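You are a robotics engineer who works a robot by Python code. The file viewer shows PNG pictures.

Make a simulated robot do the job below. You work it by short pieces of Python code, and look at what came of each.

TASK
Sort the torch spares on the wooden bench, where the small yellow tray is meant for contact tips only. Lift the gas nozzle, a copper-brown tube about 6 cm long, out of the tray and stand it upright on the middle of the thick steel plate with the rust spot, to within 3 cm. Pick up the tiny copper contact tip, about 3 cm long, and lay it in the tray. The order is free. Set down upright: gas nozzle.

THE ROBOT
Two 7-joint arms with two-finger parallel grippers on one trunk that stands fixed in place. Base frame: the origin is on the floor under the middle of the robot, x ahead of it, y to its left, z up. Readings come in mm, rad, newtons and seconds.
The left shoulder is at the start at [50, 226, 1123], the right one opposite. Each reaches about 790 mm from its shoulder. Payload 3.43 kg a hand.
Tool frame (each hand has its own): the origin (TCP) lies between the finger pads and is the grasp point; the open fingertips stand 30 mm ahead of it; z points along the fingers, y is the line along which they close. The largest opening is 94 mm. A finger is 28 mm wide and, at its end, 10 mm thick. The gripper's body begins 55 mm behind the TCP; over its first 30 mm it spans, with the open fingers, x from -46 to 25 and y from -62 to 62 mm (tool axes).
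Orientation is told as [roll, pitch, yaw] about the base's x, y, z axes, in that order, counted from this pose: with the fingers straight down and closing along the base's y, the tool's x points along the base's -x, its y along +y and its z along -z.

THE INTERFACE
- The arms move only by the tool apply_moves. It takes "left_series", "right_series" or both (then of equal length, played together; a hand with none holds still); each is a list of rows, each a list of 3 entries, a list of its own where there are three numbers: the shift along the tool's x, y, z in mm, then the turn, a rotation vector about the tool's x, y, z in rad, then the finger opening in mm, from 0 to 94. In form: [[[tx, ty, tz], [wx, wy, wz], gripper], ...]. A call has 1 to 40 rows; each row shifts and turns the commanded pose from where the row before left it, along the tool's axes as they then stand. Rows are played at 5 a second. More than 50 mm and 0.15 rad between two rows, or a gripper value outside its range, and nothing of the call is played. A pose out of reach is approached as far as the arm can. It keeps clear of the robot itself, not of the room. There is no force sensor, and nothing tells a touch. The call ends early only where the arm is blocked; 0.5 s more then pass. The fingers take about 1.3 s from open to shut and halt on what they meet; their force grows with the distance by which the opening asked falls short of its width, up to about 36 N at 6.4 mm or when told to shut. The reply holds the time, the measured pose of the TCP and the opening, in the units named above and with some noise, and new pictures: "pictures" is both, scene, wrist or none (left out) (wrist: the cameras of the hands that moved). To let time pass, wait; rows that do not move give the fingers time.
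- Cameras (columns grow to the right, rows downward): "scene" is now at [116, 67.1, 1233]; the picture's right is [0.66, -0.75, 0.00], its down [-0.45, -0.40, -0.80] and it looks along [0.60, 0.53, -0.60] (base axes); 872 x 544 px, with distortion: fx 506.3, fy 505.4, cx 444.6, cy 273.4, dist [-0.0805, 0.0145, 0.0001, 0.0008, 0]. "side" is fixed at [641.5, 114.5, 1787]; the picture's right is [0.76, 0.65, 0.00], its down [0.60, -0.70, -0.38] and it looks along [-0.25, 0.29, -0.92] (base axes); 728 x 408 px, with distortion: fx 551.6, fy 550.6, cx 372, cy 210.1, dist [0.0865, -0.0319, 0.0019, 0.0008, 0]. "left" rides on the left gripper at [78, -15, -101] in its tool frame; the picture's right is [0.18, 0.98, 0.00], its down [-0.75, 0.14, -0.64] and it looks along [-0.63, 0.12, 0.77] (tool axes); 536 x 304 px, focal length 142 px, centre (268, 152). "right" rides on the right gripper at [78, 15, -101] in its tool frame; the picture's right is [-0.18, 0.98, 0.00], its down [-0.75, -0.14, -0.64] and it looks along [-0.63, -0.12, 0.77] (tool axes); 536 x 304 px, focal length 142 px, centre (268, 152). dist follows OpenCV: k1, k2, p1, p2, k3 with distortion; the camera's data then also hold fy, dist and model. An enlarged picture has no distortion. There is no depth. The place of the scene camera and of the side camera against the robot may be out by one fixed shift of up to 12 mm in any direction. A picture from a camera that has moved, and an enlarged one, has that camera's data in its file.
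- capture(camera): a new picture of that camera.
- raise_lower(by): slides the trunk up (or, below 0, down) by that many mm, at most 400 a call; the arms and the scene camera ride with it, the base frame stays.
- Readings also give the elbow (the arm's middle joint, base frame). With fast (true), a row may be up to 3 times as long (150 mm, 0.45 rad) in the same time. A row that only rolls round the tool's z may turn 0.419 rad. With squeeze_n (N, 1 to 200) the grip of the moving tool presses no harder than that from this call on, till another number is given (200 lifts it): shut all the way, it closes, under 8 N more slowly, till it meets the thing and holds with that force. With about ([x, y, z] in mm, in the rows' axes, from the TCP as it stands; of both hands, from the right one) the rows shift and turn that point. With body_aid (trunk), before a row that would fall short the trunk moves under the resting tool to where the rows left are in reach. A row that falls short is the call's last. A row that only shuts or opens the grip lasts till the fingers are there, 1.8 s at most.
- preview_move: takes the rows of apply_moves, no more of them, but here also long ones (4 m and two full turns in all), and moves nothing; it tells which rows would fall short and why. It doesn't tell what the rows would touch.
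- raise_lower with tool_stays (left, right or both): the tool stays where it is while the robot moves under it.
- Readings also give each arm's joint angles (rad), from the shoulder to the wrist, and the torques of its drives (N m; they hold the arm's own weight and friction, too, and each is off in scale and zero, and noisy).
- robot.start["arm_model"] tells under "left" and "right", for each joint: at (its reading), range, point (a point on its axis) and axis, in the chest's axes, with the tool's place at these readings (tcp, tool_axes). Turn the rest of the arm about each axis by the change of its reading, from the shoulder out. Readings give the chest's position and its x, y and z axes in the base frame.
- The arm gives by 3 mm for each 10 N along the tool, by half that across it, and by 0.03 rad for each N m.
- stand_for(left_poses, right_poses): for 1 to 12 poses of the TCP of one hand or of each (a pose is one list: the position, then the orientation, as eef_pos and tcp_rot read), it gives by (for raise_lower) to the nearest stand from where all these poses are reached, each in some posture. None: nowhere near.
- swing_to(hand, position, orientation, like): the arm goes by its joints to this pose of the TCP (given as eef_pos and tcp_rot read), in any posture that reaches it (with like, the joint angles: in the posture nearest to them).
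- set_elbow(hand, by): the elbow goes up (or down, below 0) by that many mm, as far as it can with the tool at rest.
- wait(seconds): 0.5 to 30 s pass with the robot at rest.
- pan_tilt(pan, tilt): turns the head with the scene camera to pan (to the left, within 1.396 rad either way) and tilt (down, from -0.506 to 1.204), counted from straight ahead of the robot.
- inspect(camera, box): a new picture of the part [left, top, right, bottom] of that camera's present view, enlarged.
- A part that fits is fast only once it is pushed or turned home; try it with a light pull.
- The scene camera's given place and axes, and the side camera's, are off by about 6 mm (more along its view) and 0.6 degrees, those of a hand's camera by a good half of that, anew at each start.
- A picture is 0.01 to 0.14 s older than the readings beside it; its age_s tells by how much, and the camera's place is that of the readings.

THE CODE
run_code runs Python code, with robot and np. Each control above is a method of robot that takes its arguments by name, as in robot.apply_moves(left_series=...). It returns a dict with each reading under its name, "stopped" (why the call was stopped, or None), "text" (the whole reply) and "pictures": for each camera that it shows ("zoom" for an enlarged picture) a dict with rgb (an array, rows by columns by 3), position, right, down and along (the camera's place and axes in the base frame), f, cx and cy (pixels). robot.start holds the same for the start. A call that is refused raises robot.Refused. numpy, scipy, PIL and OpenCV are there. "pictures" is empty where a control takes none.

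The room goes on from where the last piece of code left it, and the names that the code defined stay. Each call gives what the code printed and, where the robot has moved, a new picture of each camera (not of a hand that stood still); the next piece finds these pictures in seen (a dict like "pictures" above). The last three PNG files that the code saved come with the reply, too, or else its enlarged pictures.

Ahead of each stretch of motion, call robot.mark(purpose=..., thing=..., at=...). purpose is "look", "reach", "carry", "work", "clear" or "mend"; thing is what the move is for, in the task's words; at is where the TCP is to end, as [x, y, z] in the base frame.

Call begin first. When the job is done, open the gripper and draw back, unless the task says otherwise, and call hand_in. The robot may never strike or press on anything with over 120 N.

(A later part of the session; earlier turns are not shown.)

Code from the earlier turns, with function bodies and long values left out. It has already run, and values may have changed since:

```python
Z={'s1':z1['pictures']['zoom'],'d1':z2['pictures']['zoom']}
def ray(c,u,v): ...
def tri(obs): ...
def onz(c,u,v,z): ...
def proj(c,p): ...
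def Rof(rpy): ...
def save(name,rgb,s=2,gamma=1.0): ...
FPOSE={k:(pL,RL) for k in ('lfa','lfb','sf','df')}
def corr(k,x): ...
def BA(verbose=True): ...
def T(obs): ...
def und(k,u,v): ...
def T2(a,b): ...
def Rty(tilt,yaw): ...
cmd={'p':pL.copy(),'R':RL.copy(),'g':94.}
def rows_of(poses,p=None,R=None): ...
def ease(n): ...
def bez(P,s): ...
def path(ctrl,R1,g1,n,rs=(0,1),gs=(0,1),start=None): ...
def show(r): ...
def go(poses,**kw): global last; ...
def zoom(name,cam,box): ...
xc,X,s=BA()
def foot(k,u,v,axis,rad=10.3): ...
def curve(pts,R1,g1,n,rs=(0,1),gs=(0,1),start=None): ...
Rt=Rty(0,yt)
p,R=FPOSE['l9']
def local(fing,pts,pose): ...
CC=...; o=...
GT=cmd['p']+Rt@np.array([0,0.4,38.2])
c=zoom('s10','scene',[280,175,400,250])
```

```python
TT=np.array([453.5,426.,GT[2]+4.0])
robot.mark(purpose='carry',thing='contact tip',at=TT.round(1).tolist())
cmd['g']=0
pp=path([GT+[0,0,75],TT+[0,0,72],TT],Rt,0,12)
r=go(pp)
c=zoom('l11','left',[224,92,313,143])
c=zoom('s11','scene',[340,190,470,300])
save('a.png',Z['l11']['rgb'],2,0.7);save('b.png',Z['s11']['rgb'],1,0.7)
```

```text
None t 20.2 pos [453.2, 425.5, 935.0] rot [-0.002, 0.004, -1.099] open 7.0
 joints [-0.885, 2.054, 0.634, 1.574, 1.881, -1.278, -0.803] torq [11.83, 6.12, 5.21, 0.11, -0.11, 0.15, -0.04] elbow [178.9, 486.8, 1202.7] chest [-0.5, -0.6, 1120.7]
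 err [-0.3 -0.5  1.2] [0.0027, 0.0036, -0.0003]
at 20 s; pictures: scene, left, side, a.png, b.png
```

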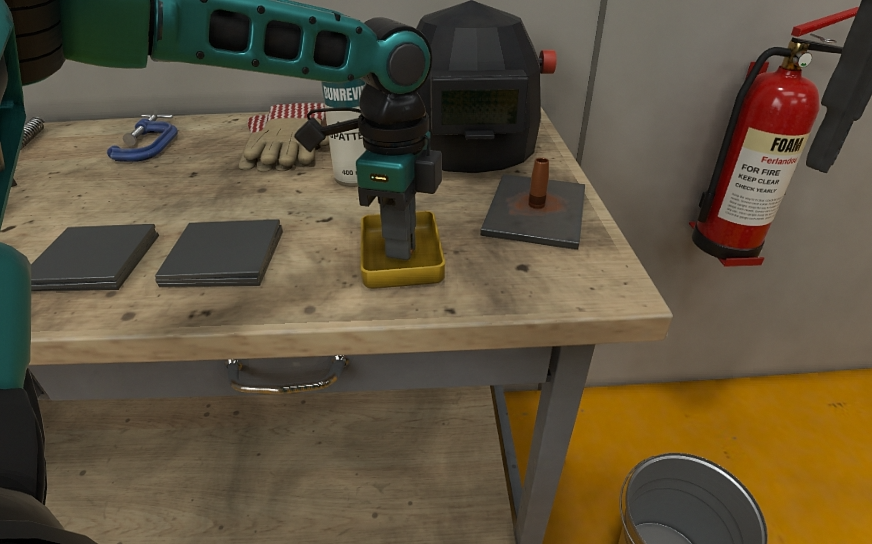

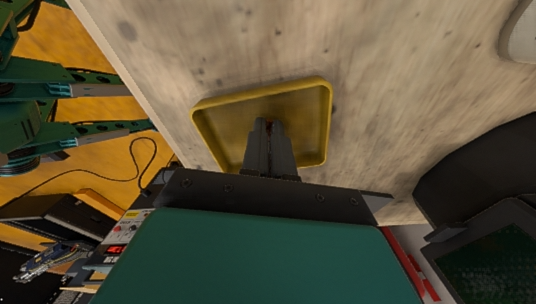

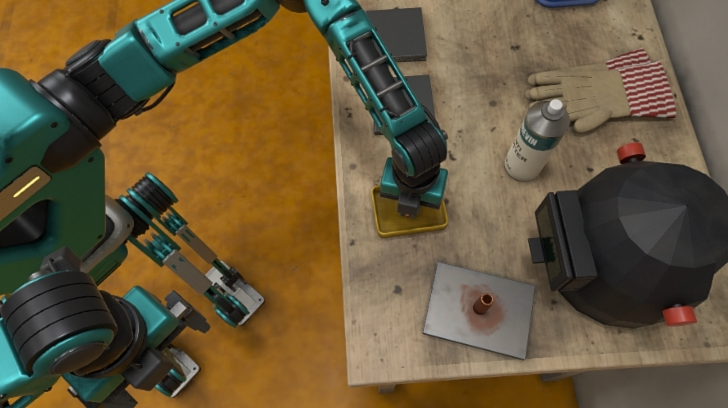

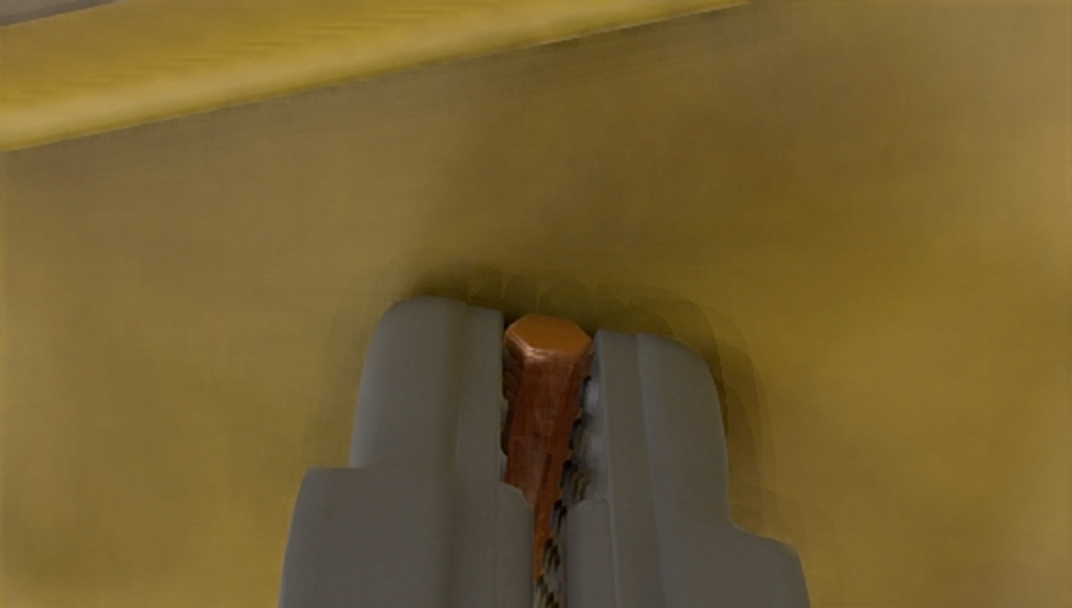

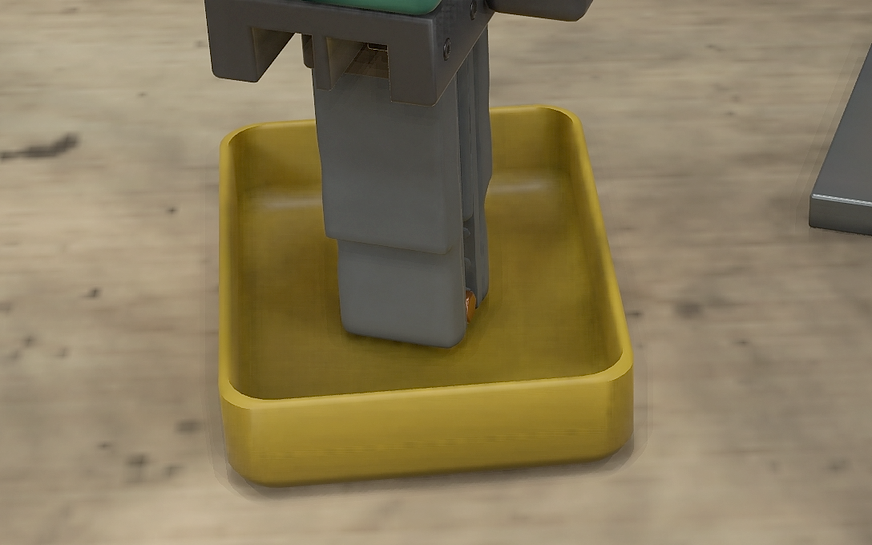

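```python
END=np.array([395.,425.,1085.])
robot.mark(purpose='clear',thing='contact tip',at=END.tolist())
s0={'p':TT,'R':Rt,'g':26}
pp=[(TT,Rt,26)]+path([TT+[0,0,100],END],Rt,94,9,gs=(.25,1),start=s0)
r=go(pp)
c=zoom('s12','scene',[330,130,610,305])
c=zoom('d12','side',[340,160,600,380])
c=zoom('l12','left',[200,80,334,166])
```

```text
None t 23.0 pos [394.7, 424.7, 1085.4] rot [0.003, 0.004, -1.101] open 94.0
 joints [-0.471, 1.925, 0.712, 1.696, 1.909, -1.735, -0.745] torq [7.92, 9.33, 5.44, -0.17, -0.07, 0.14, -0.08] elbow [115.0, 506.8, 1219.5] chest [-1.5, -0.3, 1123.6]
 err [-0.3 -0.3  0.4] [0.0049, -0.0009, -0.0023]
at 23 s; pictures: scene, left, side, 056_zoom.png, 057_zoom.png, 058_zoom.png
```

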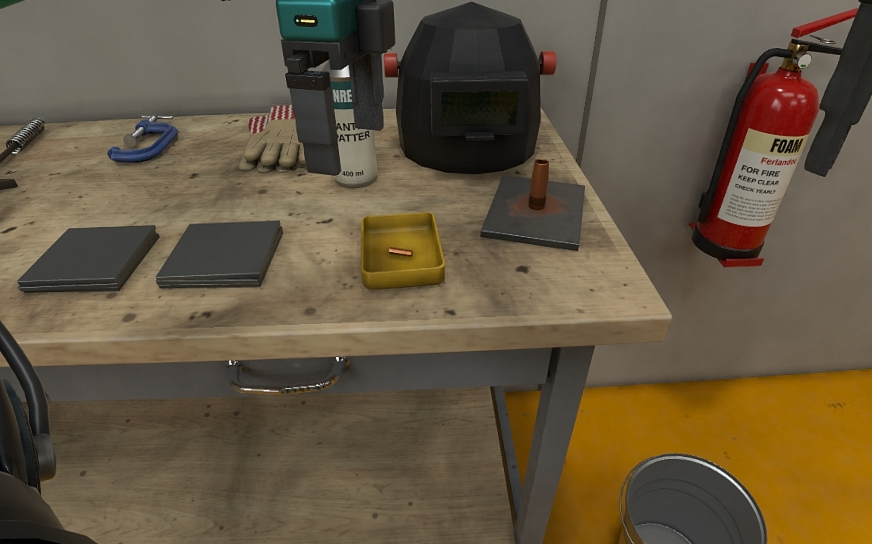

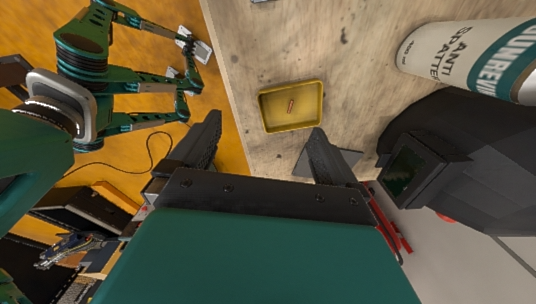

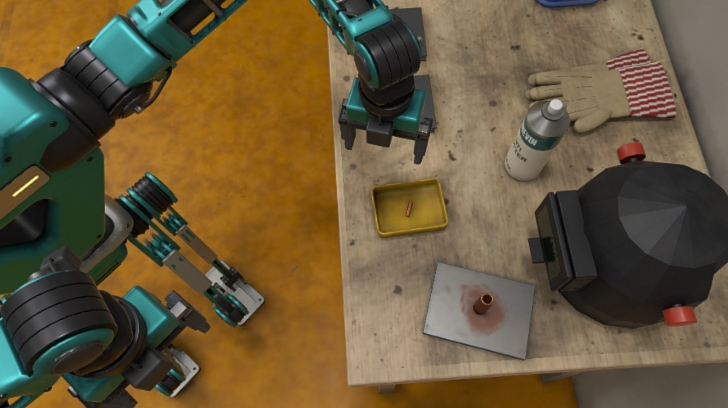

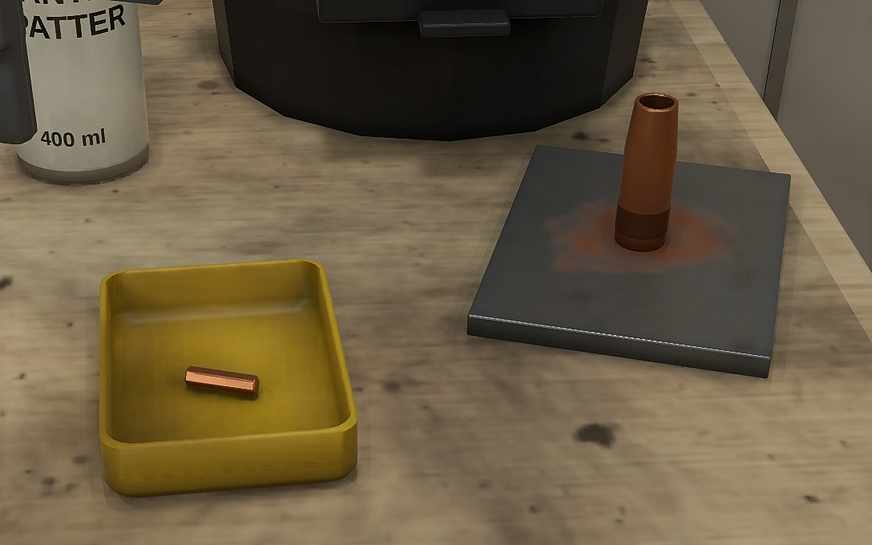

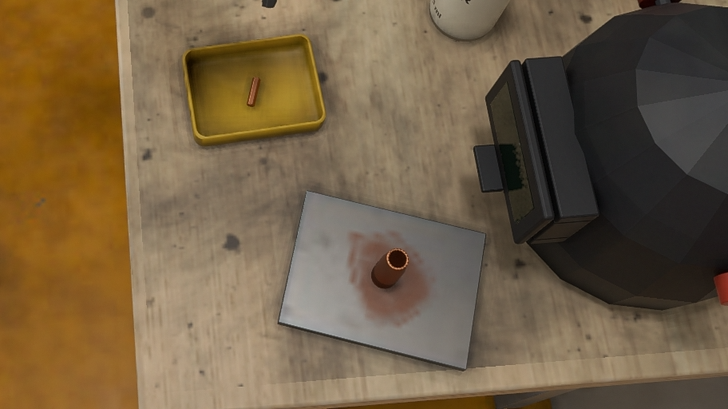

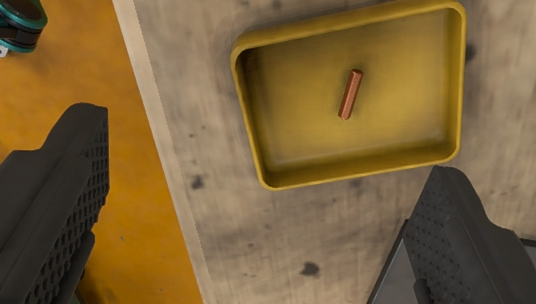

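```python
top,e=tri([(corr('s12',xc),656,102),(corr('d12',xc),397.5,259.5)])
PC=np.mean([X['p%d'%i] for i in range(4)],0)
print('nozzle top',top,e,'plate centre',PC,'offset mm',np.linalg.norm((top-PC)[:2]).round(1))
```

```text
nozzle top [647.9 365.9 970.8] [0.3, 0.3] plate centre [648.2 365.9 906.7] offset mm 0.3
at 23 s; pictures: none, as the robot has not moved
```

Request:
hand_in()

```text
Handed in.
```

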